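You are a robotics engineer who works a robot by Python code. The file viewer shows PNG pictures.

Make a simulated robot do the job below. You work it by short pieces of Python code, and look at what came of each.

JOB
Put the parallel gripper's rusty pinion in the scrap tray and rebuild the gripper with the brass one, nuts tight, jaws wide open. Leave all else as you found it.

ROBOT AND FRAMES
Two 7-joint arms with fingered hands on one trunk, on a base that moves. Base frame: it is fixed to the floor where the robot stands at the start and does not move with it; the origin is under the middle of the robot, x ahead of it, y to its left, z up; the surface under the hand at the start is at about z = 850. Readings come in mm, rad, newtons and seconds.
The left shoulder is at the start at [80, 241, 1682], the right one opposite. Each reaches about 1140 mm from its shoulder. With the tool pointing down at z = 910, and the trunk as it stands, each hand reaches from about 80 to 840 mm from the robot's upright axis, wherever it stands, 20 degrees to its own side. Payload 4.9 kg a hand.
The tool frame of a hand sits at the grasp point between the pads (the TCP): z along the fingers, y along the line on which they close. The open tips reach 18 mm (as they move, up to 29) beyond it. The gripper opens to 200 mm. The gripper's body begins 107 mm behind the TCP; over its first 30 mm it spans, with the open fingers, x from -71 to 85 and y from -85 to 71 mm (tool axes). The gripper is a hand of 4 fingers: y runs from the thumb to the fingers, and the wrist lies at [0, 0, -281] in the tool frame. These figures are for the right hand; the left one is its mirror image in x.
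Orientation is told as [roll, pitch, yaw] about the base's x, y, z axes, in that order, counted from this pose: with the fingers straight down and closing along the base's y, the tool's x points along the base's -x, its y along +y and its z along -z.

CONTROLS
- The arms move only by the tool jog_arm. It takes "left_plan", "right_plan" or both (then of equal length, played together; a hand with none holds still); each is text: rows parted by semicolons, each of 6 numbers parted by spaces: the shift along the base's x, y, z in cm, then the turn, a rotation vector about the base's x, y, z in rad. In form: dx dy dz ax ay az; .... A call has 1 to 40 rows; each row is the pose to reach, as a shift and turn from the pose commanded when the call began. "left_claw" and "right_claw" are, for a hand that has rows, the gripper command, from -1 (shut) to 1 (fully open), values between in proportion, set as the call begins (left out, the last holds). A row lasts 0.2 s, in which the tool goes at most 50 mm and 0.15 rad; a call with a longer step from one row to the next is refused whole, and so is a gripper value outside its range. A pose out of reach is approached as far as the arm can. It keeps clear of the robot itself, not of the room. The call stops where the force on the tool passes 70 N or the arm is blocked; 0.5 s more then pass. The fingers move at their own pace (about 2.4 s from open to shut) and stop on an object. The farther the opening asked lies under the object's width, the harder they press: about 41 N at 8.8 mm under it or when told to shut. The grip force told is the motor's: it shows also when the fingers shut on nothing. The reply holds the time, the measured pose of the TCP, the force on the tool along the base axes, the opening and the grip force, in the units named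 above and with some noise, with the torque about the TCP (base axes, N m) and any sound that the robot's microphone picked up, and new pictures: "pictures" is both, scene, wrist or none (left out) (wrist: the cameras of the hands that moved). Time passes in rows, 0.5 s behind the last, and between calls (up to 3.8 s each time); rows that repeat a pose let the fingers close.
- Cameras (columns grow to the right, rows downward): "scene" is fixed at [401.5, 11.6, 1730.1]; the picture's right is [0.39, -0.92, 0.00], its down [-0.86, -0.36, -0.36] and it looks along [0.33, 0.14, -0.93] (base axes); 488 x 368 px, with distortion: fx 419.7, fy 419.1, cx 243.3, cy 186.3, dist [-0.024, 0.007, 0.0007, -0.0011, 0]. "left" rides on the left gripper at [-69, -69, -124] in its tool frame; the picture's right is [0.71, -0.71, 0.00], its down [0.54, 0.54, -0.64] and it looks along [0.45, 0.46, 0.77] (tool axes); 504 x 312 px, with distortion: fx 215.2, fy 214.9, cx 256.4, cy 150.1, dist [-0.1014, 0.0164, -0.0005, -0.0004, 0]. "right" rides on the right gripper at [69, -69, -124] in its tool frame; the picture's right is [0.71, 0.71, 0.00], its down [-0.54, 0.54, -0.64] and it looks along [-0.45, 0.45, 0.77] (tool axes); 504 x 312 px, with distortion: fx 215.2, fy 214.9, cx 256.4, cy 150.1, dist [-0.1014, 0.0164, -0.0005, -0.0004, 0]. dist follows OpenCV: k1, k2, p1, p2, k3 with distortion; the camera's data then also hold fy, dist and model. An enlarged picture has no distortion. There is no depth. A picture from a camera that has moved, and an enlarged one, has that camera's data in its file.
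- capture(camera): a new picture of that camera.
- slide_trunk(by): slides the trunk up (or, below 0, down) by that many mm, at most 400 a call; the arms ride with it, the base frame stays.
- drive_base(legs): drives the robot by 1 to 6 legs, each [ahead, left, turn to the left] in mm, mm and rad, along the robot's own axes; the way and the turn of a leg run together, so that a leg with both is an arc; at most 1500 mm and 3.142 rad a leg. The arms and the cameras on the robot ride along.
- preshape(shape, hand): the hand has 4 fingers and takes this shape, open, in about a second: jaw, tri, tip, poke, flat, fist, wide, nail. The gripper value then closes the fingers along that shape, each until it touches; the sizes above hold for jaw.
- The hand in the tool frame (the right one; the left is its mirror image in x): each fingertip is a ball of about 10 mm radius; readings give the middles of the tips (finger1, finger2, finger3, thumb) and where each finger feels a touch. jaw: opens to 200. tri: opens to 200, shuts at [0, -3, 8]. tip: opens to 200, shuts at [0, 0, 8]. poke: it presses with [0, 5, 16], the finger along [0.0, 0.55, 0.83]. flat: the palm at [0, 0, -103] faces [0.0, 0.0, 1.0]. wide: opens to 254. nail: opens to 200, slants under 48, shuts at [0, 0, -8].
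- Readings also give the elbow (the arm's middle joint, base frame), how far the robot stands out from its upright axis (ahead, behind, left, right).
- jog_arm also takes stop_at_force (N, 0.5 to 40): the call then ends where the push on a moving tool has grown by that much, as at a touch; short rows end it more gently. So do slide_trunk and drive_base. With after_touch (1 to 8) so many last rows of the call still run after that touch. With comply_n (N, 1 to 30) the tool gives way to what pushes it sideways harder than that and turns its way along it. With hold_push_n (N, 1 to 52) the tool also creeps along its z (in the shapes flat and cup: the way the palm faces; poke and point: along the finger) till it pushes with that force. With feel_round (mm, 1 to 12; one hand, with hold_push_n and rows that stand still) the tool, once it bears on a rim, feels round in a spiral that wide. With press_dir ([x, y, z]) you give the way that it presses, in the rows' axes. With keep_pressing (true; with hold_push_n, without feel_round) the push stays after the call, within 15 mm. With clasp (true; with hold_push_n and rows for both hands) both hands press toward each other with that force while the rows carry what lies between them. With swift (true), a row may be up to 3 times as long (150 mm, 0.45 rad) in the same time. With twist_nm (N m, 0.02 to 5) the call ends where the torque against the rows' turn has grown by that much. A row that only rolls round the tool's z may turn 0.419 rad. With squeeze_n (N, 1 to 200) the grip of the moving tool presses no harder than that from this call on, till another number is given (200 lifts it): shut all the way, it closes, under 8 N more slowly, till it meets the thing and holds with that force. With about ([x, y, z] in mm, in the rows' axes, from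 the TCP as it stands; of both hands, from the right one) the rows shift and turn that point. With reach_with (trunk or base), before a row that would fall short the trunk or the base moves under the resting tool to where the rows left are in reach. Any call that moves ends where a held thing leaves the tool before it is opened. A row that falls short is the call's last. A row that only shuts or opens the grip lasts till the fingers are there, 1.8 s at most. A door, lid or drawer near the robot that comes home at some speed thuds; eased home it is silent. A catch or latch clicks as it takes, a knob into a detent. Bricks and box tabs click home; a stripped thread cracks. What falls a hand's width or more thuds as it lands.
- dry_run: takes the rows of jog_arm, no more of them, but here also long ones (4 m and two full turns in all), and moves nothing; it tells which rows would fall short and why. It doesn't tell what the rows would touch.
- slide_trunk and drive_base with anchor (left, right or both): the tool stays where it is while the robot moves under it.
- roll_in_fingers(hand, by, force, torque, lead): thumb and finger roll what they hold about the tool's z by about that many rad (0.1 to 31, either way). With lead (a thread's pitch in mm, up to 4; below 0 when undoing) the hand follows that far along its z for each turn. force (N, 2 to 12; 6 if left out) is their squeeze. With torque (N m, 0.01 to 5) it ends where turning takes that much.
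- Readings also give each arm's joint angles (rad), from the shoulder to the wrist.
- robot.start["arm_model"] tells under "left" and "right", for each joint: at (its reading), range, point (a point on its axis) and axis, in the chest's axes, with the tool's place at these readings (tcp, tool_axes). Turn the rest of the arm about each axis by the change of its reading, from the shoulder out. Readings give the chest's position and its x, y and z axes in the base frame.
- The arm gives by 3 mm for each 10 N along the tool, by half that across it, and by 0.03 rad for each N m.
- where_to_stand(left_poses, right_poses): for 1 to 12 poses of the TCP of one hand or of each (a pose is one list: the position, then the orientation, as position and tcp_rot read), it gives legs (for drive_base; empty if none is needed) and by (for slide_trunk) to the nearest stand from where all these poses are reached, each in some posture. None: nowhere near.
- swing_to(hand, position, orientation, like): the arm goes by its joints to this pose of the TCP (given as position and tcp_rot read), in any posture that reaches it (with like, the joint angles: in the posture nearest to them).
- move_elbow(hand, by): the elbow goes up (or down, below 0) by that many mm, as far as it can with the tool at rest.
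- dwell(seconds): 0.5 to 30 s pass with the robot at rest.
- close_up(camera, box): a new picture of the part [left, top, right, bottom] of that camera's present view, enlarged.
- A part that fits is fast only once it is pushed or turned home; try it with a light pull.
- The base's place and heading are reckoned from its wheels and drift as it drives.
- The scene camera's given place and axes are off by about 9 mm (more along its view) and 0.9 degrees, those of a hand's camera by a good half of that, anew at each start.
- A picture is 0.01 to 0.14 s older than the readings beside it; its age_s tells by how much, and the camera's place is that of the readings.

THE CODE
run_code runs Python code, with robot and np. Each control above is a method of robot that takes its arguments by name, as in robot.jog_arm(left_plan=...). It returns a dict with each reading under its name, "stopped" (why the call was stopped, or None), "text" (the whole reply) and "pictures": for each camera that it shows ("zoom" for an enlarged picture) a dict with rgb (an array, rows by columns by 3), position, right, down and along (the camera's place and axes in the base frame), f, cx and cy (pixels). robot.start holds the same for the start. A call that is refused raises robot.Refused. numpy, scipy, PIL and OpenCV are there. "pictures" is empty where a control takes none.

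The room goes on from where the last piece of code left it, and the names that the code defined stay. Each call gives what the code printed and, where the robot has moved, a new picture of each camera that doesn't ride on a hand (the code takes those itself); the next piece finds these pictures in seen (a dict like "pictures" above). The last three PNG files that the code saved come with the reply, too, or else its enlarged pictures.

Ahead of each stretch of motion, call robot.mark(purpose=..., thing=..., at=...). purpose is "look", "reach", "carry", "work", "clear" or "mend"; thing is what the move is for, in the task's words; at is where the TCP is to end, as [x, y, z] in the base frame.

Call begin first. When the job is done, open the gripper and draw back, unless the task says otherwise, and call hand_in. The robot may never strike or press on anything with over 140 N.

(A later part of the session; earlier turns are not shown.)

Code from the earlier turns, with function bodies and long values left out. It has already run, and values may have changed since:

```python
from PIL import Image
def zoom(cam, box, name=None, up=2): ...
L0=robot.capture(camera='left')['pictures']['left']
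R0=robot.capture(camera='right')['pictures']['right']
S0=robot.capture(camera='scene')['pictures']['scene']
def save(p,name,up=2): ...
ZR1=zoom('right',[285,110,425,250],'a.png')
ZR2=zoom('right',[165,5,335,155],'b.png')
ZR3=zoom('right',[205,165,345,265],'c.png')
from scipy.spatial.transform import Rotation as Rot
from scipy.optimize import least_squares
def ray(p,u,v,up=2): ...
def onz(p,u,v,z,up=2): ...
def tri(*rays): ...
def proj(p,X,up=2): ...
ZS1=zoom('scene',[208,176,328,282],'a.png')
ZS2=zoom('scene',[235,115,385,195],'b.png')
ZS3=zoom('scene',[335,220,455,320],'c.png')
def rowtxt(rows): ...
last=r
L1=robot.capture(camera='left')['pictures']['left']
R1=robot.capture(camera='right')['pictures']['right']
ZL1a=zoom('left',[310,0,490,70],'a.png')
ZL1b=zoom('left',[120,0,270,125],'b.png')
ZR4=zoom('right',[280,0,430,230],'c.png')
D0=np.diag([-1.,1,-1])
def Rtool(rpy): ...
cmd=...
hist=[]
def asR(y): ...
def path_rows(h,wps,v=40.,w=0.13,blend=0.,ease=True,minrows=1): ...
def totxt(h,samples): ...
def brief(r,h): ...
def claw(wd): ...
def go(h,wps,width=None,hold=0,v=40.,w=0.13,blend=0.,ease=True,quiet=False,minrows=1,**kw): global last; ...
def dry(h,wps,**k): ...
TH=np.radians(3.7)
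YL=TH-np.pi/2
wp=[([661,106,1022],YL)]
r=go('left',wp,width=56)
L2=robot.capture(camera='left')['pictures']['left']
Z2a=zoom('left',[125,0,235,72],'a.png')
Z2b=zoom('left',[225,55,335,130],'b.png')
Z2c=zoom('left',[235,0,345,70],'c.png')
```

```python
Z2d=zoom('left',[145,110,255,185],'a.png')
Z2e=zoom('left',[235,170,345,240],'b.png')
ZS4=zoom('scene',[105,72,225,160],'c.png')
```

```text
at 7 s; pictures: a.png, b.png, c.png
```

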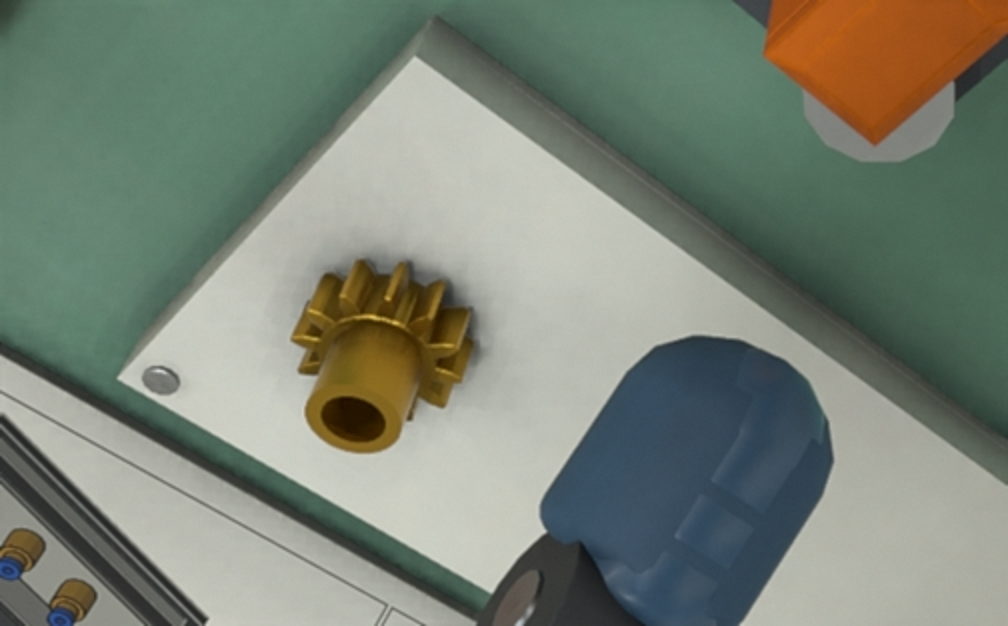

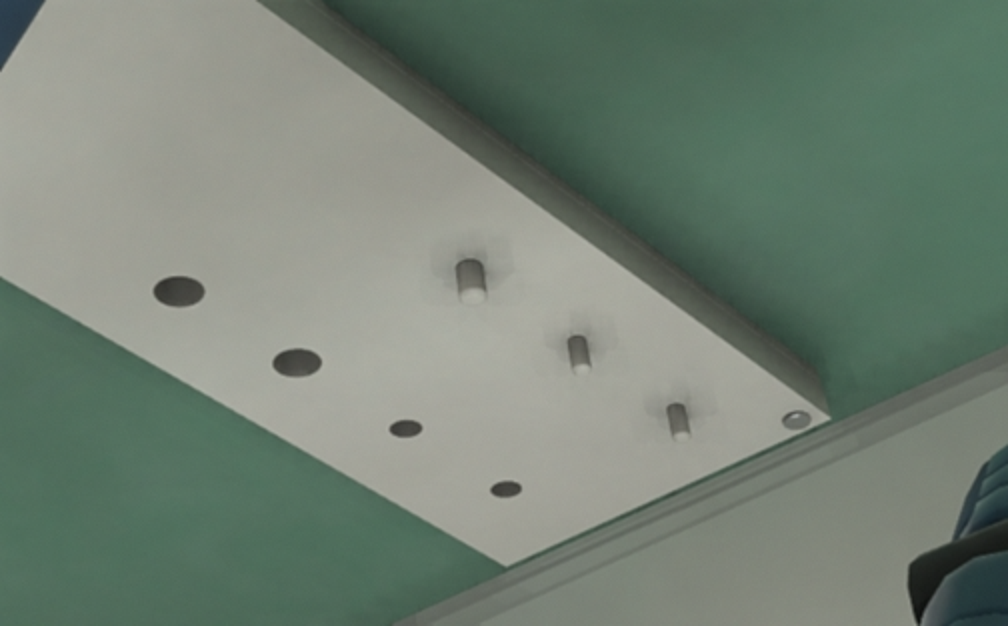

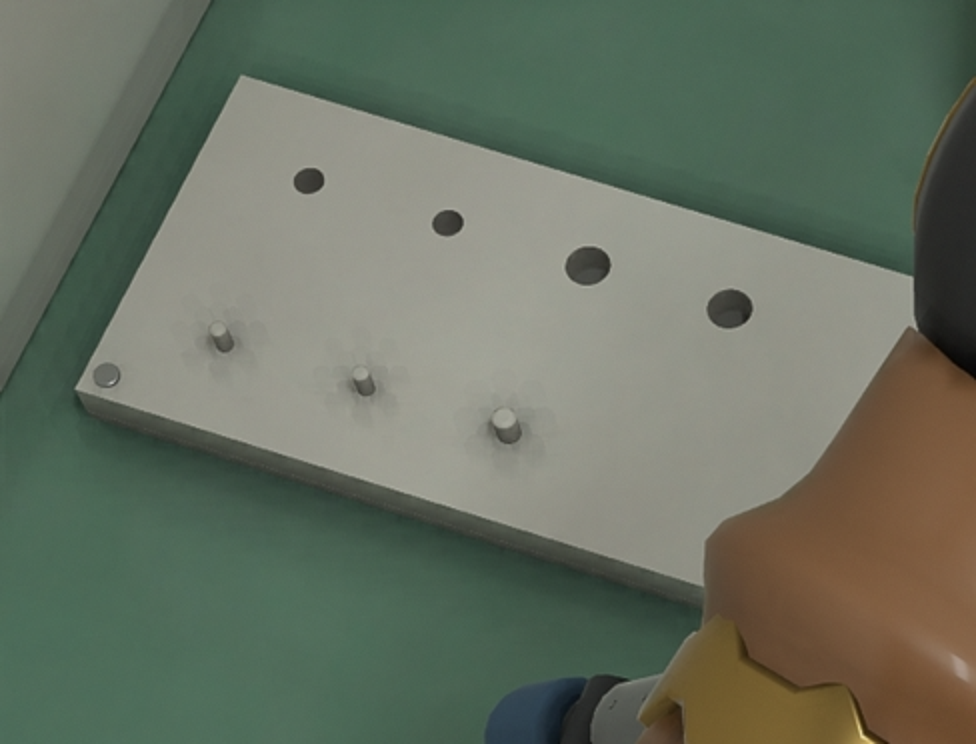

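```python
ZS5=zoom('scene',[236,180,316,240]); ZS6=zoom('scene',[335,220,455,320],'c.png')
views={}; obs=[]
def camR(p):
    M=np.array([p['right'],p['down'],p['along']],float).T
    U,_,Vt=np.linalg.svd(M); return U@Vt
def addobs(view,cam,p,pts,pre=False,sig=1.5):
    if view not in views: views[view]=dict(cam=cam,pos=np.array(p['position'],float),R=camR(p),pre=pre)
    for k,(u,v) in pts.items():
        o,d=ray(p,u,v); c=np.linalg.solve(np.array([p['right'],p['down'],p['along']],float).T,d)
        obs.append((view,k,c[:2]/c[2],sig/(2*p['f'])))
addobs('S','scene',ZS1,dict(nutNR=(708,459),nutFR=(782,216),nutNL=(237,302),nutFL=(323,69),hub=(511,264),blueR=(506,537),blueL=(352,484),yelR=(665,585),yelL=(199,426),tabR=(830,437),tabL=(171,220),stepNR=(683,692),stepNL=(129,501),coverNR=(739,524),coverNL=(179,335),coverFL=(288,43),coverFR=(832,216)))
addobs('S','scene',ZS5,dict(nutFL=(105,76),nutFR=(902,334),hub=(430,418),slotLF=(314,355),slotLN=(289,434),slotRF=(566,438),slotRN=(540,517),pLFL=(184,119),pLFR=(286,151),pLNR=(236,291),pLNL=(132,258),pbLNL=(132,305),pbLNR=(232,337),pRFL=(683,281),pRFR=(785,312),pRNR=(738,458),pRNL=(632,424),pbRNL=(621,468),pbRNR=(724,501),jLNL=(72,381),jLNR=(207,424),jRNL=(611,559),jRNR=(747,604)),sig=2)
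addobs('S','scene',ZS2,dict(brass=(228,250),bscrewR=(335,194),bNR=(262,461),bFR=(358,184)))
addobs('S','scene',ZS3,dict(fixscrew=(111,433),fixFL=(179,67),fixNR=(768,683)))
addobs('S','scene',ZS4,dict(h1=(309,180),h2=(448,222),h3=(588,265),h4=(730,308),bscrewL=(106,375),bFL=(241,75),bNL=(76,389)))
addobs('R0','right',ZR1,dict(nutNR=(477,287),nutFR=(320,376),nutNL=(646,424),blueR=(608,267),blueL=(660,317),yelR=(555,222),tabR=(303,181),stepNR=(547,116),coverNR=(463,223),pLFL=(583,587),pLNL=(636,565),pLNR=(612,548),pLFR=(557,570)),pre=True,sig=2)
addobs('R0','right',ZR2,dict(fixscrew=(772,433),fixFL=(590,603),fixNR=(396,42),fixscrew2=(231,333)),pre=True)
addobs('R0','right',ZR3,dict(brass=(657,435),bscrewR=(517,391),bNR=(697,276),nutFR=(750,202),nutNR=(976,71)),pre=True)
addobs('R1','right',ZR4,dict(brass=(561,577),fixscrew2=(377,43),fixFL=(563,295),blueR=(932,351),blueL=(943,393),yelL=(965,437)),sig=2)
addobs('L1','left',ZL1a,dict(nutFL=(280,98),tabL=(150,298),blueR=(833,118),blueL=(633,275),coverFL=(177,121)))
addobs('L1','left',ZL1b,dict(h4=(399,70),h3=(337,194),h2=(283,303),h1=(235,398),bscrewL=(401,573),bNL=(411,593)))
addobs('L2','left',Z2a,dict(nutFR=(231,338),hub=(848,511),slotRN=(766,330),slotRF=(705,415),pRNR=(425,235),pRNL=(584,380),pRFL=(446,570),pRFR=(293,443),pbRNR=(495,198),pbRNL=(635,332),jRNR=(541,71),jRNL=(702,233)),sig=2)
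addobs('L2','left',Z2b,dict(nutNL=(597,220),slotLN=(191,91),slotLF=(121,166),pLNR=(256,356),pLNL=(367,467),pLFL=(210,600),pLFR=(102,509),pbLNR=(259,279),pbLNL=(362,376),jLNR=(280,147),jLNL=(398,267),coverNL=(704,205)),sig=2)
addobs('L2','left',Z2c,dict(blueL=(480,191),yelL=(703,487),stepNL=(836,406)))
addobs('L2','left',Z2d,dict(brass=(353,418),bscrewR=(161,380),bNR=(415,56),bFR=(118,379)))
addobs('L2','left',Z2e,dict(h4=(179,291),h3=(297,362),h2=(405,428),h1=(506,489),bscrewL=(796,420),bFL=(507,567),bNL=(831,418)))
levels=[['nutNR','nutFR','nutNL','nutFL'],['h1','h2','h3','h4','bNR','bFR','bFL','bNL'],['coverNR','coverNL','coverFL','coverFR','slotLF','slotLN','slotRF','slotRN'],['blueL','blueR'],['yelL','yelR'],['tabL','tabR'],['stepNL','stepNR']]
LM={}; CAL={}; VP={}
def bundle(verbose=True):
    from scipy.sparse import lil_matrix
    names=sorted({o[1] for o in obs}); vs=list(views); cams=['scene','left','right']
    X0=[]
    for n in names:
        if n in LM: X0.append(LM[n]); continue
        rs=[(views[v]['pos'],views[v]['R']@np.r_[c,1]/np.linalg.norm(np.r_[c,1])) for v,k,c,s in obs if k==n]
        if len({v for v,k,c,s in obs if k==n})>1: X0.append(tri(*rs)[0])
        else: o,d=rs[0]; X0.append(o+d*(900-o[2])/d[2])
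    X0=np.array(X0); nv=len(vs)
    vi=np.array([vs.index(o[0]) for o in obs]); li=np.array([names.index(o[1]) for o in obs]); C=np.array([o[2] for o in obs]); SG=np.array([o[3] for o in obs])
    def poses(x):
        cal=x[:18].reshape(3,6); pre=x[18:21]; dv=x[21:21+6*nv].reshape(nv,6); Ps=[];Rs=[]
        for i,v in enumerate(vs):
            V=views[v];c=cal[cams.index(V['cam'])]
            P=V['pos']+V['R']@c[:3];R=V['R']@Rot.from_rotvec(c[3:]/1000).as_matrix()
            if V['cam']!='scene':
                P=P+dv[i,:3];R=Rot.from_rotvec(dv[i,3:]/1000).as_matrix()@R
            if V['pre']:
                Q=Rot.from_euler('z',pre[2]/1000).as_matrix();P=Q@P+[pre[0],pre[1],0];R=Q@R
            Ps.append(P);Rs.append(R)
        return np.array(Ps),np.array(Rs)
    def f(x):
        Ps,Rs=poses(x);X=x[21+6*nv:].reshape(-1,3)
        c=np.einsum('nji,nj->ni',Rs[vi],X[li]-Ps[vi]); e=((c[:,:2]/c[:,2:]-C)/SG[:,None]).ravel()
        cal=x[:18].reshape(3,6)
        pr=[cal[0]/[6,6,9,10,10,10],cal[1]/[3.5,3.5,4,6,6,6],cal[2]/[3.5,3.5,4,6,6,6],x[18:21]/[3,3,3],(x[21:21+6*nv].reshape(nv,6)/[.7,.7,.7,1.5,1.5,1.5]).ravel(),(X-X0).ravel()/200]
        for g in levels:
            z=np.array([X[names.index(n),2] for n in g if n in names]); pr.append((z-z.mean())/0.15)
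        return np.concatenate([e]+pr)
    x0=np.r_[np.zeros(21+6*nv),X0.ravel()]
    s=least_squares(f,x0,loss='soft_l1',f_scale=2.5)
    x=s.x;Ps,Rs=poses(x)
    for n,X in zip(names,x[21+6*nv:].reshape(-1,3)): LM[n]=X
    for i,c in enumerate(cams): CAL[c]=x[6*i:6*i+6]
    for i,v in enumerate(vs): VP[v]=(Ps[i],Rs[i])
    e=f(x)[:2*len(obs)].reshape(-1,2)
    if verbose:
        cov=np.linalg.inv(s.jac.T@s.jac); sd=np.sqrt(np.diag(cov))
        print('rms',np.sqrt((e**2).mean()));print(CAL,'pre',x[18:21],'sd left',sd[6:12])
        print({v:x[21+6*i:27+6*i] for i,v in enumerate(vs) if v!='S'})
        print('bad',[(o[0],o[1],ee) for o,ee in zip(obs,e) if np.abs(ee).max()>2.5])
bundle()
for k in sorted(LM): print(k,LM[k])
```

```text
rms 0.4193808884315223
{'scene': array([ 0.49, -2.41,  4.16,  1.1 ,  5.29,  1.11]), 'left': array([-0.05, -1.48, -3.82,  5.2 , -2.27,  1.12]), 'right': array([ 0.17,  1.7 ,  3.42, -0.41, -0.21,  0.09])} pre [-1.05  0.48  0.86] sd left [1.21 1.96 2.38 2.41 2.81 3.09]
{'R0': array([-0.06,  0.03,  0.04, -0.11,  0.15,  0.23]), 'R1': array([ 0.13,  0.06, -0.07,  0.12, -0.17, -0.24]), 'L1': array([-0.02,  0.02,  0.35, -0.22,  0.47, -0.75]), 'L2': array([-0.09, -0.11, -0.31, -0.73, -0.1 ,  0.6 ])}
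bad []
bFL [874.84 494.7  862.36]
bFR [900.92  96.26 862.34]
bNL [759.45 487.32 862.37]
bNR [785.44  88.69 862.33]
blueL [589.67  74.04 907.55]
blueR [592.16  28.53 907.6 ]
brass [840.67 125.33 894.39]
bscrewL [767.1  481.3  862.77]
bscrewR [893.27 102.46 863.11]
coverFL [707.41 144.04 905.49]
coverFR [719.16 -25.38 905.49]
coverNL [611.68 138.   905.5 ]
coverNR [621.99 -31.29 905.46]
fixFL [ 718.02 -116.02  864.22]
fixNR [ 614.61 -312.06  866.3 ]
fixscrew [ 610.51 -129.63  864.55]
fixscrew2 [ 723.39 -298.9   864.85]
h1 [849.56 458.18 862.34]
h2 [852.42 413.22 862.34]
h3 [855.21 368.35 862.33]
h4 [858.09 323.51 862.34]
hub [666.79  56.2  910.85]
jLNL [649.13 113.69 912.93]
jLNR [650.94  90.06 911.92]
jRNL [657.86  19.89 902.88]
jRNR [657.02  -3.71 911.28]
nutFL [698.27 128.3  921.75]
nutFR [707.33 -11.51 921.76]
nutNL [622.64 123.31 921.72]
nutNR [631.56 -15.96 921.75]
pLFL [673.78 105.02 984.43]
pLFR [675.72  88.96 982.21]
pLNL [649.67 104.03 983.3 ]
pLNR [651.04  87.22 981.09]
pRFL [678.01  24.74 986.6 ]
pRFR [679.84   8.2  984.84]
pRNL [651.96  23.48 990.7 ]
pRNR [654.58   6.9  986.51]
pbLNL [649.27 103.6  962.58]
pbLNR [651.    87.22 960.72]
pbRNL [656.28  23.08 956.73]
pbRNR [655.87   6.32 961.21]
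slotLF [671.29  78.75 905.49]
slotLN [656.64  77.64 905.5 ]
slotRF [674.07  34.46 905.49]
slotRN [659.42  33.23 905.49]
stepNL [565.7  134.66 881.37]
stepNR [576.31 -34.07 881.35]
tabL [658.12 162.44 852.95]
tabR [671.75 -50.32 852.97]
yelL [586.9  119.75 912.92]
yelR [595.67 -17.38 912.95]
at 7 s; pictures: c.png
```

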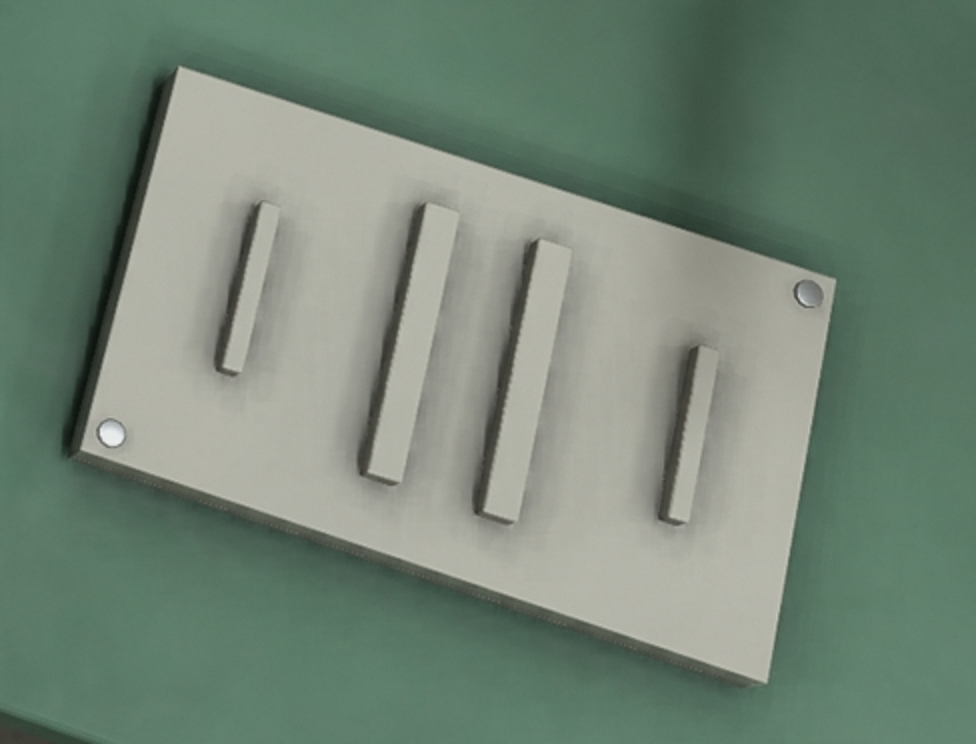

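```python
from PIL import ImageDraw
def frame():
    global C0,TH,EU,EW,YL
    n=[LM[k] for k in ('nutNR','nutFR','nutNL','nutFL')]
    C0=np.mean(n,0)*[1,1,0]; d=(n[2]+n[3]-n[0]-n[1]); e=(n[1]+n[3]-n[0]-n[2])
    TH=(np.arctan2(-d[0],d[1])*2+np.arctan2(e[1],e[0]))/3
    EU=np.array([np.cos(TH),np.sin(TH),0]);EW=np.array([-np.sin(TH),np.cos(TH),0]);YL=TH-np.pi/2
frame()
def A(u,w,z): return C0+u*EU+w*EW+np.array([0,0,z])
def toA(X): return np.array([(X-C0)@EU,(X-C0)@EW,X[2]])
print(C0,np.degrees(TH))
def fixp(p,view=None,cam=None):
    q=dict(p)
    if view: P,R=VP[view]
    else:
        R0=camR(p);c=CAL[cam];P=p['position']+R0@c[:3];R=R0@Rot.from_rotvec(c[3:]/1000).as_matrix()
    q.update(position=P,right=R[:,0],down=R[:,1],along=R[:,2]);return q
def onu(p,uu,vv,u):
    o,d=ray(p,uu,vv);t=(u-(o-C0)@EU)/(d@EU);return toA(o+t*d)
for k in LM:
    if k[0] in 'pjsc': print(k,toA(LM[k]))
b=fixp(Z2b,'L2');a=fixp(Z2a,'L2')
print('jawL',[onu(b,*q,-12) for q in ((280,147),(398,267),(278,205),(278,213),(403,338),(259,279),(362,376))])
print('jawR',[onu(a,*q,-12) for q in ((541,71),(702,233),(484,92),(670,255),(495,198),(635,332))])
def toolpose(p,h):
    # tool pose implied by a nominal camera pose
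    sx=-1 if h=='left' else 1
    return None
def overlay(p,name,circles=(),pts=(),lines=(),gamma=1.0):
    rgb=(255*(p['rgb']/255.)**gamma).astype(np.uint8)
    im=Image.fromarray(rgb);im=im.resize((im.width*2,im.height*2),Image.BICUBIC);dr=ImageDraw.Draw(im)
    for X,rad in circles:
        d=X-p['position'];L=np.linalg.norm(d);d=d/L;e1=np.cross(d,[0.3,0.2,1]);e1/=np.linalg.norm(e1);e2=np.cross(d,e1)
        dr.line([tuple(proj(p,X+rad*L/np.sqrt(L*L-rad*rad)*(np.cos(t)*e1+np.sin(t)*e2))) for t in np.linspace(0,6.2832,60)],fill=(255,255,0))
    for X in pts:
        u,v=proj(p,X);dr.line([(u-6,v),(u+6,v)],fill=(255,0,0));dr.line([(u,v-6),(u,v+6)],fill=(255,0,0))
    for Ln in lines: dr.line([tuple(proj(p,X)) for X in Ln],fill=(0,255,255))
    im.save(name)
Rt=Rtool(last['left_tcp_rot']);Pt=np.array(last['left_position'])
print('cam in tool',Rt.T@(L2['position']-Pt), Rt.T@camR(L2))
tips=[Pt+Rt@np.array(t) for t in last['left_fingertips']]
overlay(fixp(Z2d,cam='left'),'a.png',[(tips[1],10)],[tips[1]])
overlay(fixp(Z2b,cam='left'),'b.png',[(tips[3],10)],[tips[3]],gamma=0.7)
```

```text
[664.95  56.04   0.  ] 3.6462200139687977
coverFL [ 47.97  85.13 905.49]
coverFR [ 48.92 -84.7  905.49]
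coverNL [-47.95  85.18 905.5 ]
coverNR [-48.43 -84.42 905.46]
jLNL [-12.12  58.55 912.93]
jLNR [-11.82  34.85 911.92]
jRNL [ -9.38 -35.62 902.88]
jRNR [-11.71 -59.13 911.28]
pLFL [ 11.92  48.32 984.43]
pLFR [ 12.84  32.17 982.21]
pLNL [-12.2   48.87 983.3 ]
pLNR [-11.9   32.   981.09]
pRFL [ 11.04 -32.06 986.6 ]
pRFR [ 11.82 -48.69 984.84]
pRNL [-15.03 -31.67 990.7 ]
pRNR [-13.47 -48.38 986.51]
pbLNL [-12.63  48.46 962.58]
pbLNR [-11.94  32.01 960.72]
pbRNL [-10.75 -32.34 956.73]
pbRNR [-12.23 -49.04 961.21]
slotLF [  7.77  22.26 905.49]
slotLN [ -6.92  22.08 905.5 ]
slotRF [  7.73 -22.12 905.49]
slotRN [ -6.98 -22.41 905.49]
stepNL [-94.06  84.77 881.37]
stepNR [-94.2  -84.29 881.35]
jawL [array([-12.  ,  34.69, 912.54]), array([-12.  ,  58.54, 913.06]), array([-12.  ,  34.64, 933.55]), array([-12.  ,  34.68, 936.14]), array([-12.  ,  58.03, 936.97]), array([-12.  ,  31.99, 960.77]), array([-12.  ,  49.22, 960.57])]
jawR [array([-12.  , -58.95, 912.69]), array([-12.  , -35.05, 912.72]), array([-12.  , -58.72, 936.35]), array([-12.  , -35.46, 930.5 ]), array([-12.  , -49.11, 960.75]), array([-12.  , -32.14, 961.03])]
cam in tool [ -70.3   -68.3  -125.69] [[ 0.71  0.54  0.45]
 [-0.7   0.54  0.46]
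 [-0.   -0.64  0.77]]
at 7 s; pictures: a.png, b.png
```

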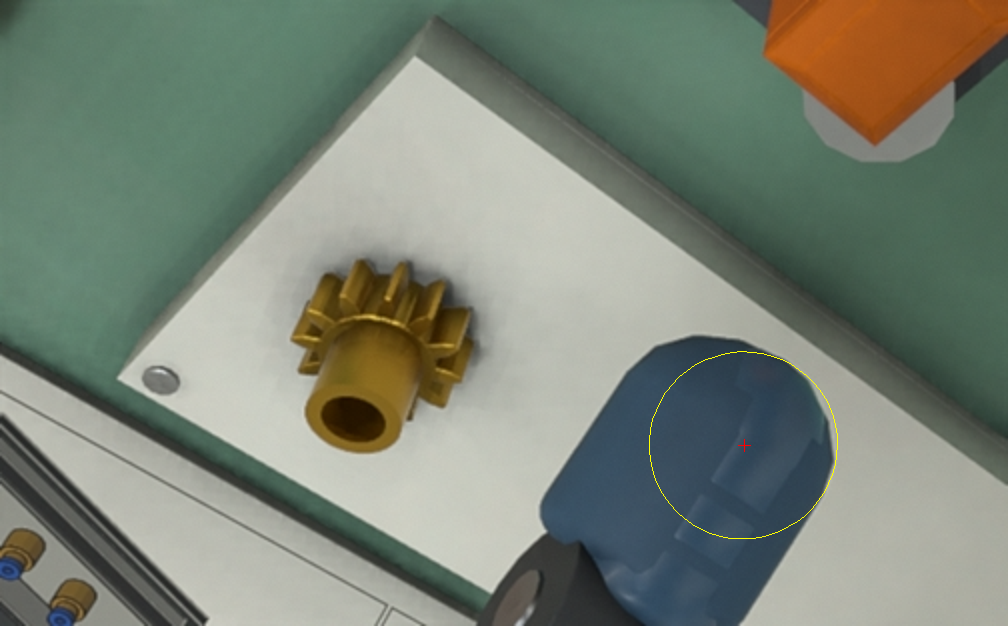

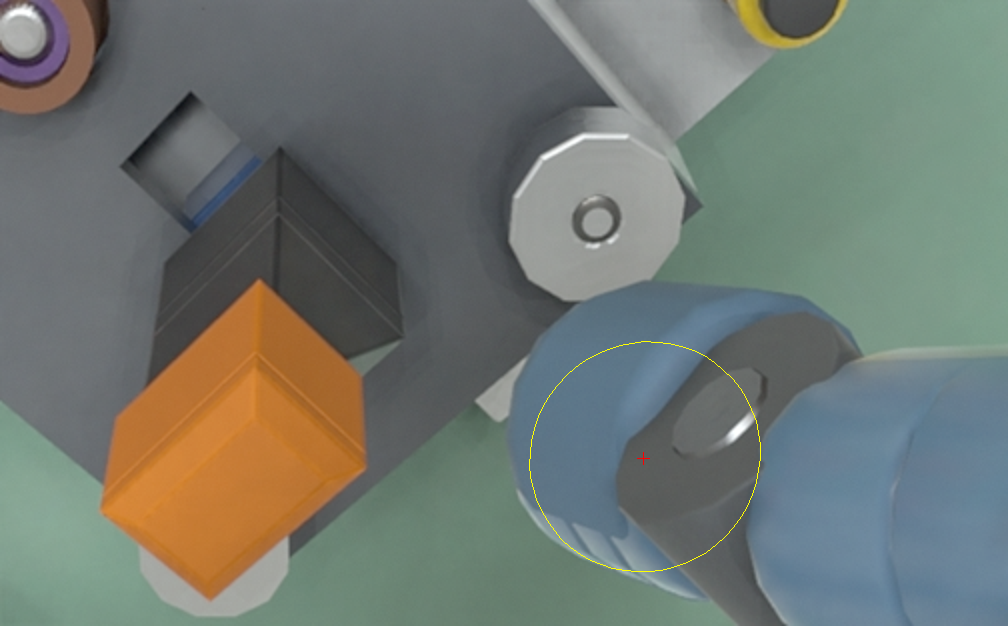

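```python
def ontool(p,u,v,axis,val):
    o,d=ray(p,u,v);o=Rt.T@(o-Pt);d=Rt.T@d;return o+d*(val-o[axis])/d[axis]
q=fixp(L2,cam='left')
print('knuckle',ontool(q,155,158,1,-12),'distal',ontool(q,122,17,1,-11),'base',ontool(q,225,500,1,-12))
print('thumb knuckle',ontool(q,733,207,0,-12),'distal',ontool(q,617,208,0,-11))
print('finger2 knuckle',ontool(q,352,467,0,-12),'distal',ontool(q,404,368,0,-11))
zs=zoom('scene',[260,150,350,230],'a.png')
```

```text
knuckle [-98.58 -12.   -61.85] distal [-126.6  -11.   -30.8] base [ -62.96  -12.   -106.08]
thumb knuckle [-12.   -74.29 -48.31] distal [-11.   -50.73 -15.86]
finger2 knuckle [-12.    76.53 -47.21] distal [-11.    55.96  -9.95]
at 7 s; pictures: a.png
```

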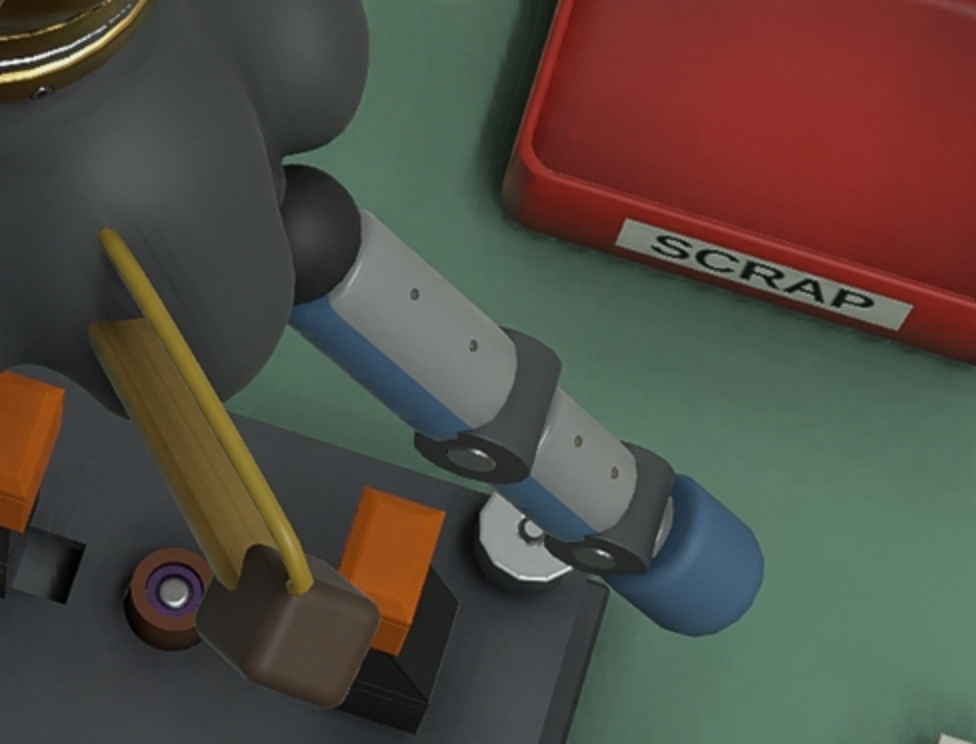

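```python
def onw(p,uu,vv,w):
    o,d=ray(p,uu,vv);t=(w-(o-C0)@EW)/(d@EW);return toA(o+t*d)
b=fixp(Z2b,'L2')
for q in ((280,147),(278,205),(278,213),(277,296),(165,263),(158,320),(155,337),(146,385)): print(q,onw(b,*q,34.7))
z1=zoom('left',[232,68,275,112]); overlay(z1,'a.png',gamma=0.5)
z2=zoom('left',[160,2,210,45]); overlay(z2,'b.png',gamma=0.5)
```

```text
(280, 147) [-11.99  34.7  912.52]
(278, 205) [-11.94  34.7  933.33]
(278, 213) [-11.98  34.7  936.07]
(277, 296) [-12.22  34.7  961.43]
(165, 263) [ 11.48  34.7  912.61]
(158, 320) [ 11.09  34.7  932.12]
(155, 337) [ 11.19  34.7  937.17]
(146, 385) [ 11.59  34.7  950.4 ]
at 7 s; pictures: a.png, b.png
```

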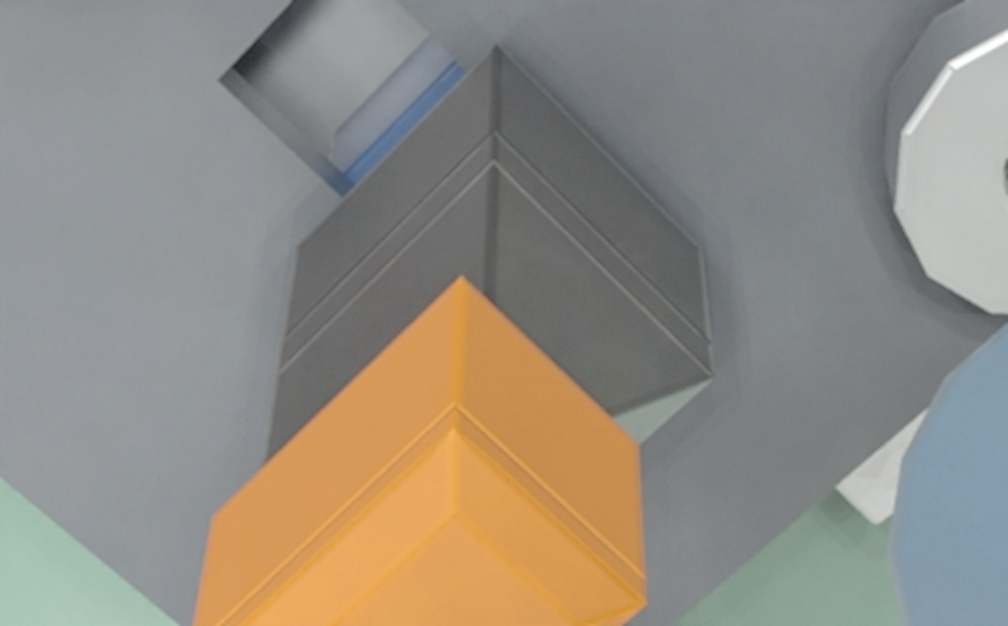

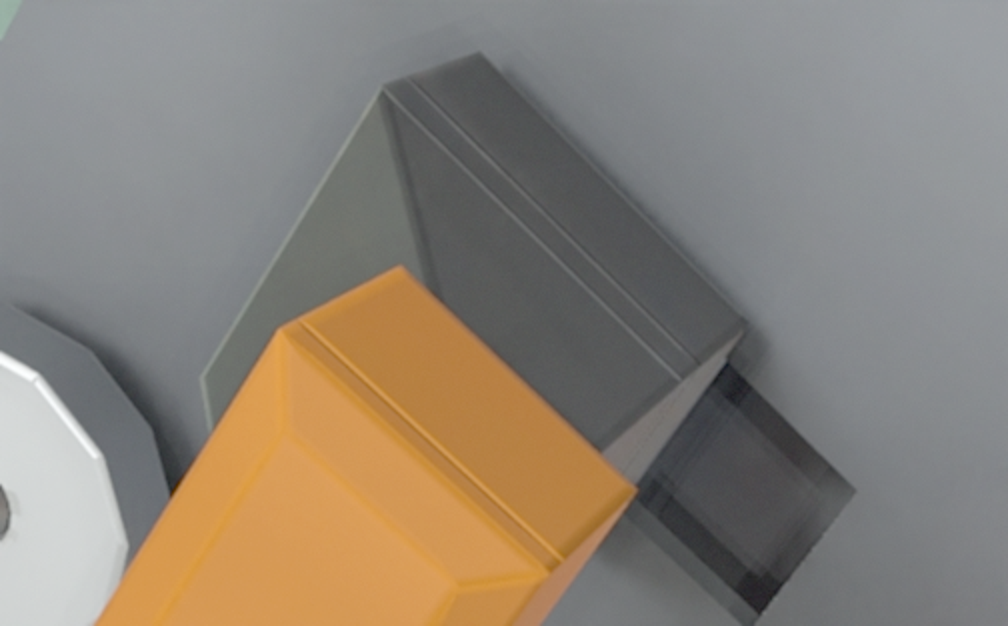

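```python
s40,c40=np.sin(np.radians(40)),np.cos(np.radians(40));q2=np.sqrt(.5)
MOUNT={'left':(np.array([-69.,-69,-124]),np.array([[q2,-q2,0],[c40*q2,c40*q2,-s40],[s40*q2,s40*q2,c40]]).T),
       'right':(np.array([69.,-69,-124]),np.array([[q2,q2,0],[-c40*q2,c40*q2,-s40],[-s40*q2,s40*q2,c40]]).T)}
def tcp_from(P,R,h):
    Rt=R@MOUNT[h][1].T; return P-Rt@MOUNT[h][0], Rot.from_matrix(Rt@D0)
def tcpcam(h,p=None):
    if p is None: p=robot.capture(camera=h)['pictures'][h]
    return tcp_from(np.array(p['position']),camR(p),h)
for nm,p,h in (('L0',L0,'left'),('L1',L1,'left'),('L2',L2,'left'),('R0',R0,'right'),('R1',R1,'right')):
    P,R=tcpcam(h,p);print(nm,P,R.as_euler('xyz')*1000)
P,R=tcpcam('left',L2)
cmd['left']['p']=(P+np.array(last['left_position']))/2
print(cmd['left']['p'],A(0,46,951))
robot.mark(purpose='reach', thing="left jaw", at=list(A(0,46,951)))
r=go('left',[(A(0,46,1000),YL),(A(0,46,951),YL)],v=20,blend=10)
L3=robot.capture(camera='left')['pictures']['left'];save(L3,'a.png')
P,R=tcpcam('left',L3);print(toA(P),R.as_euler('xyz')*1000,YL,toA(np.array(r['left_position'])))
```

```text
L0 [ 539.23  334.01 1096.97] [ 1.57  2.29 -1.7 ]
L1 [ 720.42  283.54 1095.26] [3.04 3.56 0.57]
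L2 [ 659.51  106.05 1024.76] [   -0.01     5.23 -1500.11]
R0 [ 632.68 -241.4  1033.04] [ 1.63  1.01 -1.48]
R1 [ 813.79 -290.96 1032.7 ] [0.11 3.04 0.42]
[ 659.05  106.82 1023.98] [662.03 101.94 951.  ]
t=8.9 stopped=None cmd=[662.03 101.94 951.  ] position=[663.0, 102.0, 951.8] tcp_rot=[-0.002, 0.008, -1.509] wrist_force=[-0.2, 0.4, 0.6] torque=[-0.03, -0.02, -0.01] width=55.6 gripper_force=0.1 fingertips=[[-145.4, -0.4, -12.7], [-0.4, 37.7, 8.4], [144.9, -0.1, -12.5], [0.7, -38.6, 8.1]]
   left joints allow a turn about the tool's z of: [3.316, -2.793]
[  0.17  46.42 950.68] [   -0.97     6.38 -1509.49] -1.5071577822990274 [  0.97  45.99 951.8 ]
at 9 s; pictures: scene, a.png
```

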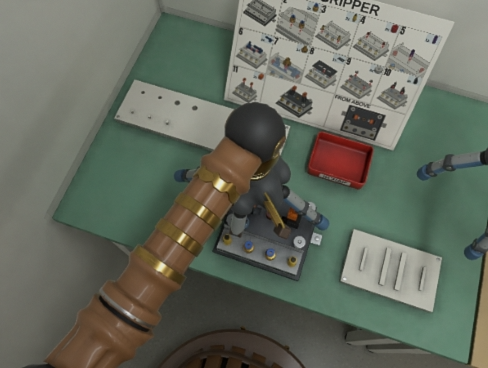

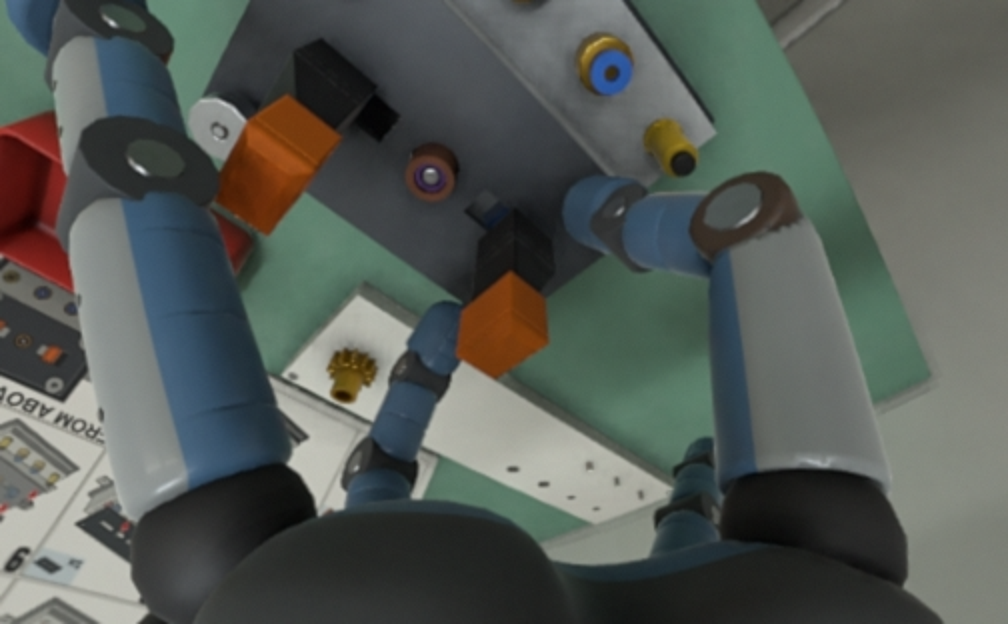

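```python
def zoomat(h,p,X,half=42):
    u,v=proj(p,X,up=1);H,W=p['rgb'].shape[:2];hh=half*H/W
    u=np.clip(u,half,W-half);v=np.clip(v,hh,H-hh)
    return zoom(h,[float(u-half),float(v-hh),float(u+half),float(v+hh)])
tiles={}
def mosaic(h,names,name='a.png',extra={},T=125,cols=4,gamma=0.8):
    global tiles,mcols,mT
    p=robot.capture(camera=h)['pictures'][h];q=fixp(p,cam=h);tiles={};mcols=cols;mT=T
    items=[(n,extra[n] if n in extra else LM[n]) for n in names]
    items=[(n,X) for n,X in items if (X-q['position'])@q['along']>0 and np.all(proj(q,X,1)>2) and np.all(proj(q,X,1)<np.array(p['rgb'].shape[1::-1])-2)]
    im=Image.new('RGB',(2*T*cols,2*T*((len(items)+cols-1)//cols)));dr=ImageDraw.Draw(im)
    for i,(n,X) in enumerate(items):
        z=zoomat(h,q,X);u,v=proj(fixp(z,cam=h),X,up=1);u0=int(round(u-T/2));v0=int(round(v-T/2))
        rgb=(255*(z['rgb']/255.)**gamma).astype(np.uint8)
        t=Image.fromarray(rgb).crop((u0,v0,u0+T,v0+T)).resize((2*T,2*T),Image.BICUBIC)
        ox,oy=(i%cols)*2*T,(i//cols)*2*T;im.paste(t,(ox,oy));dr.text((ox+3,oy+3),n,fill=(255,255,0))
        cu,cv=ox+(u-u0+.5)*2-.5,oy+(v-v0+.5)*2-.5
        dr.line([(cu-3,cv),(cu+3,cv)],fill=(255,0,0));dr.line([(cu,cv-3),(cu,cv+3)],fill=(255,0,0))
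        tiles[n]=(z,2*u0-ox,2*v0-oy)
    im.save(name);return p
def pick(view,h,sig=1.5,**pts):
    for n,(u,v) in pts.items():
        z,du,dv=tiles[n];addobs(view,h,z,{n:(u+du,v+dv)},sig=sig)
mosaic('left',['nutFR','hub','blueL','yelL','stepNL','slotLF','slotLN','slotRN','brass','bscrewR','h4','h1','bNR','pLFR','pbLNR','jLNR'])
```

```text
at 9 s; pictures: a.png
```

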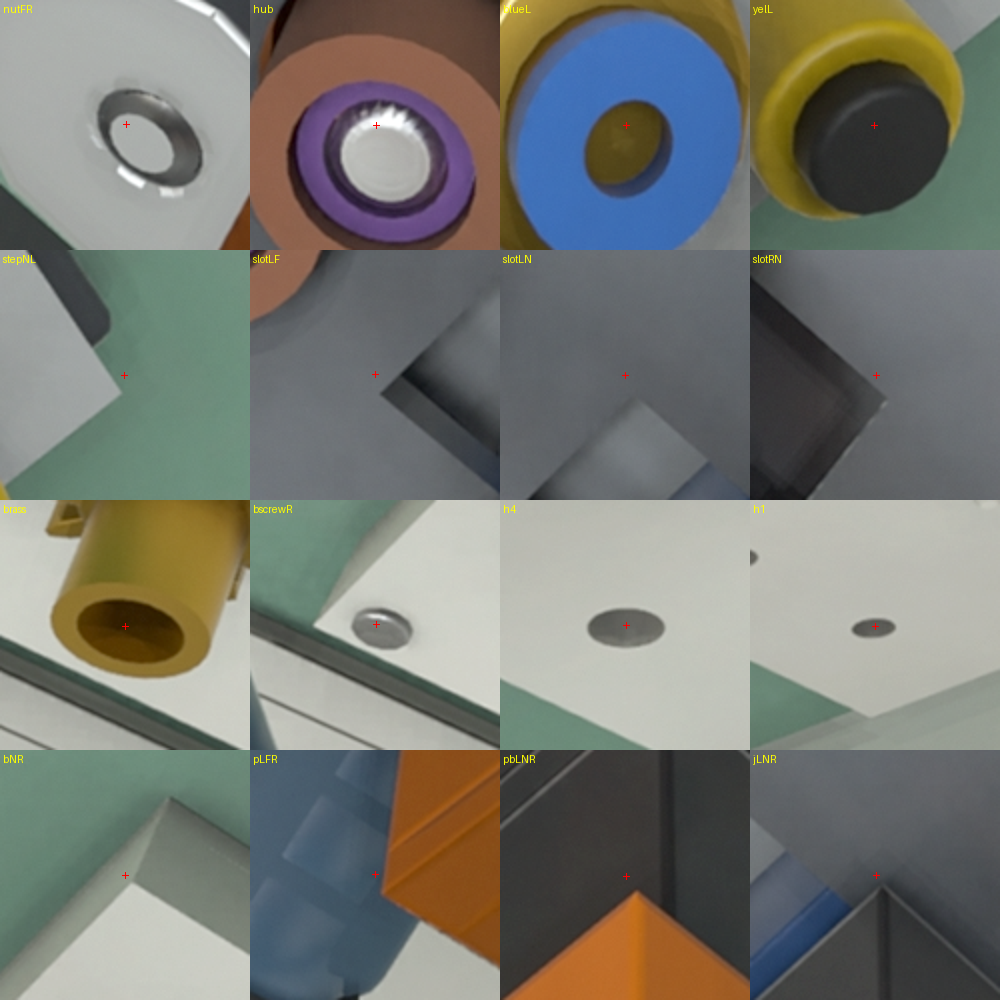

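```python
pick('L3','left',nutFR=(143,143),hub=(386,159),blueL=(628,149),yelL=(876,150),stepNL=(122,393),slotLF=(380,394),slotLN=(636,396),slotRN=(887,402),brass=(130,631),bscrewR=(382,630),h4=(626,627),h1=(873,628),bNR=(133,883),pLFR=(382,893),pbLNR=(638,890),jLNR=(883,884))
# the studs stand on a 140 x 76 pattern: fixes the scale
bundle();frame()
def tcpview(v,h):
    P,R=VP[v];c=CAL[h];R0=R@Rot.from_rotvec(c[3:]/1000).as_matrix().T;return tcp_from(P-R0@c[:3],R0,h)
P,R=tcpview('L3','left');print(toA(P),R.as_euler('xyz')*1000,YL,C0)
for k in ('nutNR','nutFR','nutNL','nutFL','hub','coverNL','jLNR','jLNL','brass','tabL'): print(k,toA(LM[k]))
```

```text
rms 0.45994628615483263
{'scene': array([ 0.42, -2.7 ,  4.36,  1.25,  5.34,  1.34]), 'left': array([-0.43, -1.75, -3.94,  5.1 , -2.32,  0.92]), 'right': array([ 0.07,  2.02,  3.63, -0.09, -0.52,  0.25])} pre [-1.06  0.59  0.88] sd left [1.12 1.94 2.33 2.14 2.69 3.03]
{'R0': array([-0.06,  0.03,  0.03, -0.18,  0.14,  0.22]), 'R1': array([ 0.15,  0.06, -0.06,  0.17, -0.16, -0.25]), 'L1': array([-0.03,  0.03,  0.39, -0.2 ,  0.35, -1.24]), 'L2': array([ 0.21,  0.61, -0.43, -0.74,  0.01,  0.21]), 'L3': array([-0.31, -0.78,  0.07,  0.12, -0.09,  0.85])}
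bad []
[ -0.69  45.56 950.76] [   -0.88     6.49 -1508.63] -1.5076398979420405 [665.37  56.24   0.  ]
nutNR [-37.89 -69.72 921.64]
nutFR [ 37.98 -70.12 921.64]
nutNL [-37.95  69.83 921.61]
nutFL [ 37.85  70.01 921.64]
hub [ -0.12  -0.31 916.94]
coverNL [-48.02  85.01 905.85]
jLNR [-11.37  35.33 909.24]
jLNL [-12.11  58.58 912.73]
brass [179.82  57.94 894.19]
tabL [ -0.05 106.63 852.82]
at 9 s; pictures: none, as the robot has not moved
```

```python
def here(h): return (cmd[h]['p'].copy(),cmd[h]['R'])
def rel(h,du=0,dw=0,dz=0,dyaw=0): return (cmd[h]['p']+du*EU+dw*EW+np.array([0,0,dz]),Rot.from_euler('z',dyaw)*cmd[h]['R'])
def show(h):
    P,R=tcpcam(h);print('  tcp(cam) in A',toA(P),'rpy',R.as_euler('xyz')*1000,' reading in A',toA(np.array(last[h+'_position'])),'cmd in A',toA(cmd[h]['p']))
r=go('left',[rel('left',du=0.3)],width=0,squeeze_n=30)
show('left')
z=zoom('left',[200,85,310,195],'a.png')
```

```text
t=11.0 stopped=None cmd=[662.33 101.96 951.  ] position=[662.0, 102.9, 950.3] tcp_rot=[0.0, 0.004, -1.508] wrist_force=[0.8, -0.8, 0.4] torque=[-0.01, -0.02, 0.0] width=20.6 gripper_force=30.3 fingertips=[[-132.0, 0.3, -2.3], [-0.3, 18.4, 6.8], [134.2, -0.1, -3.0], [0.2, -19.2, 7.3]]
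   left_touch: [-, [0.0, 12.1, 7.0], -, [-0.4, -12.4, 6.9]]
   left joints allow a turn about the tool's z of: [3.316, -2.793]
  tcp(cam) in A [  1.07  46.94 949.42] rpy [   -0.06     6.12 -1507.94]  reading in A [ -0.42  46.78 950.3 ] cmd in A [ -0.15  45.82 951.  ]
at 11 s; pictures: scene, a.png
```

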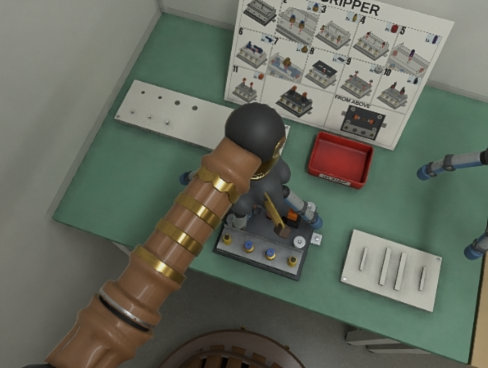

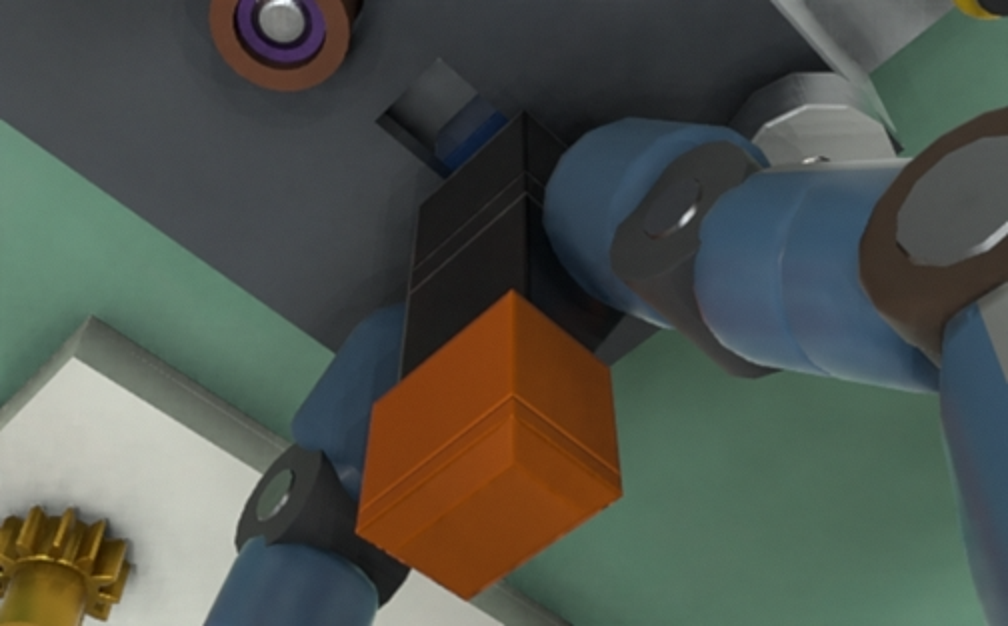

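```python
JL_ref=z
s=fixp(S0,'S')
for n,(u,v,zz) in dict(wall1=(270,535,0),wall2=(185,735,0),tNL=(107,438,849),tFL=(326,27,849),tNR=(938,727,849),shL=(449,201,849),shR=(787,299,849),band=(200,215,849)).items(): print(n,toA(onz(s,u,v,zz)))
mosaic('left',['nutFR','hub','blueL','yelL','stepNL','slotLF','slotRN','brass','bscrewR','h4','h1','bNR'],name='b.png')
tiles_JL=dict(tiles)
robot.mark(purpose='work', thing="left jaw", at=list(A(0,46,986)))
r=go('left',[rel('left',dz=12)],v=2.5,ease=False)
r=go('left',[rel('left',dz=24)],v=6,ease=False)
show('left')
z=zoom('left',[200,85,310,195],'a.png')
```

```text
wall1 [-107.35  489.96    0.  ]
wall2 [-508.01  485.49    0.  ]
tNL [-145.23  447.94  849.  ]
tFL [464.55 448.72 849.  ]
tNR [-143.28 -455.64  849.  ]
shL [261.01 198.76 849.  ]
shR [ 265.93 -220.05  849.  ]
band [143.41 477.4  849.  ]
t=12.5 stopped=None cmd=[662.33 101.96 963.  ] position=[663.4, 101.3, 962.8] tcp_rot=[0.0, 0.004, -1.508] wrist_force=[-0.2, 0.0, -0.5] torque=[0.0, 0.0, 0.0] width=20.6 gripper_force=29.8 fingertips=[[-117.7, 0.7, 5.8], [-0.3, 18.4, 6.8], [116.2, -0.4, 5.8], [0.2, -19.2, 7.3]]
   left_touch: [-, [-0.3, 11.6, 7.4], -, [0.1, -12.0, 7.0]]
   left joints allow a turn about the tool's z of: [3.316, -2.793]
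   heard: pop
t=13.9 stopped=None cmd=[662.33 101.96 987.  ] position=[661.4, 101.4, 986.7] tcp_rot=[0.0, 0.004, -1.508] wrist_force=[1.0, 0.7, -0.5] torque=[0.02, 0.0, 0.0] width=20.6 gripper_force=30.0 fingertips=[[-117.7, 0.7, 5.8], [-0.3, 18.4, 6.8], [116.2, -0.4, 5.8], [0.2, -19.2, 7.3]]
   left_touch: [-, [0.3, 11.9, 7.9], -, [0.0, -11.9, 7.1]]
   left joints allow a turn about the tool's z of: [3.316, -2.793]
  tcp(cam) in A [ -0.67  45.07 985.11] rpy [   -0.71     5.22 -1508.75]  reading in A [ -1.11  45.32 986.7 ] cmd in A [ -0.15  45.82 987.  ]
at 14 s; pictures: scene, b.png, a.png
```

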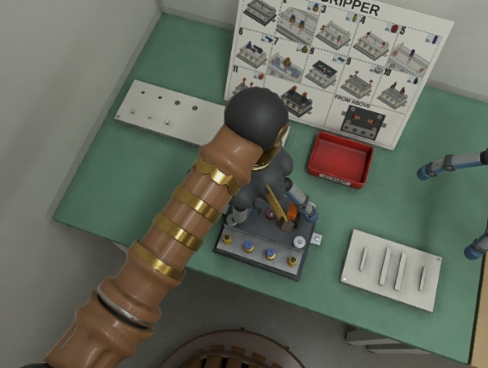

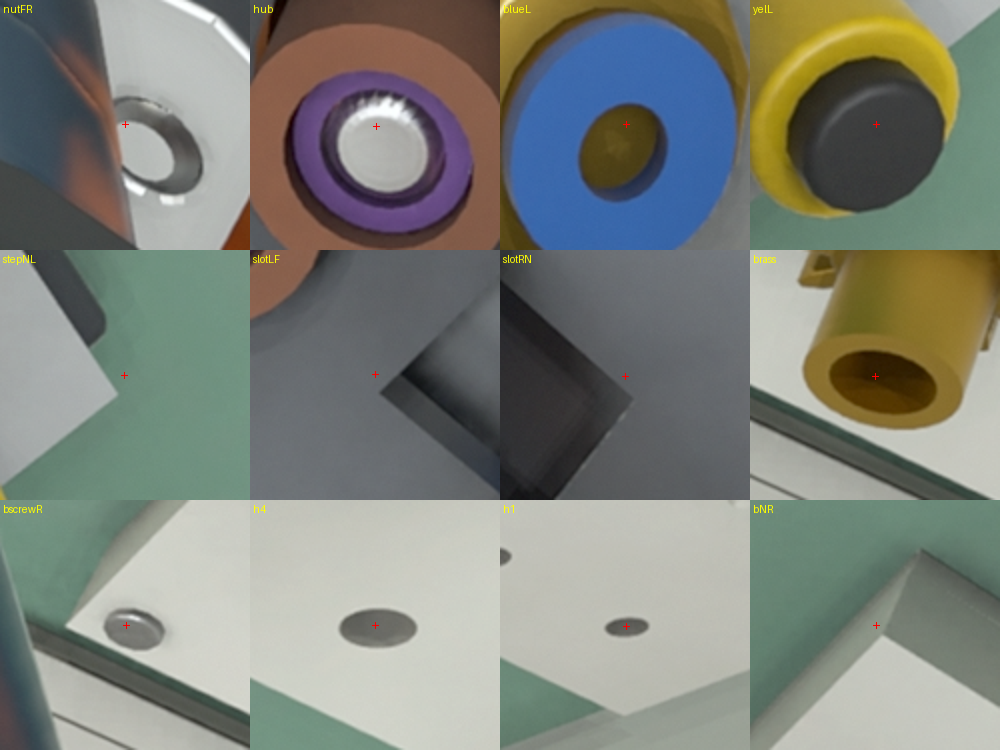

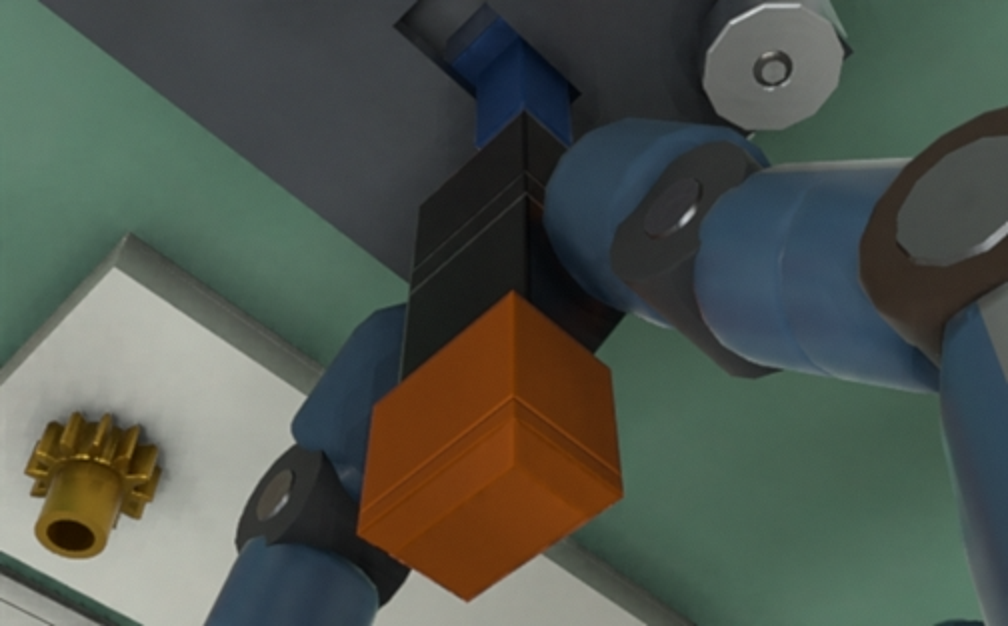

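```python
L4=robot.capture(camera='left')['pictures']['left'];save(L4,'a.png')
zs=zoom('scene',[250,165,340,245],'b.png')
mosaic('left',['nutFR','hub','blueL','yelL','stepNL','nutNL','slotLF','slotRN','brass','bNR','h4','h1','jRNL','pRNL','pRFL','pbRNL'],name='c.png')
```

```text
at 14 s; pictures: a.png, b.png, c.png
```

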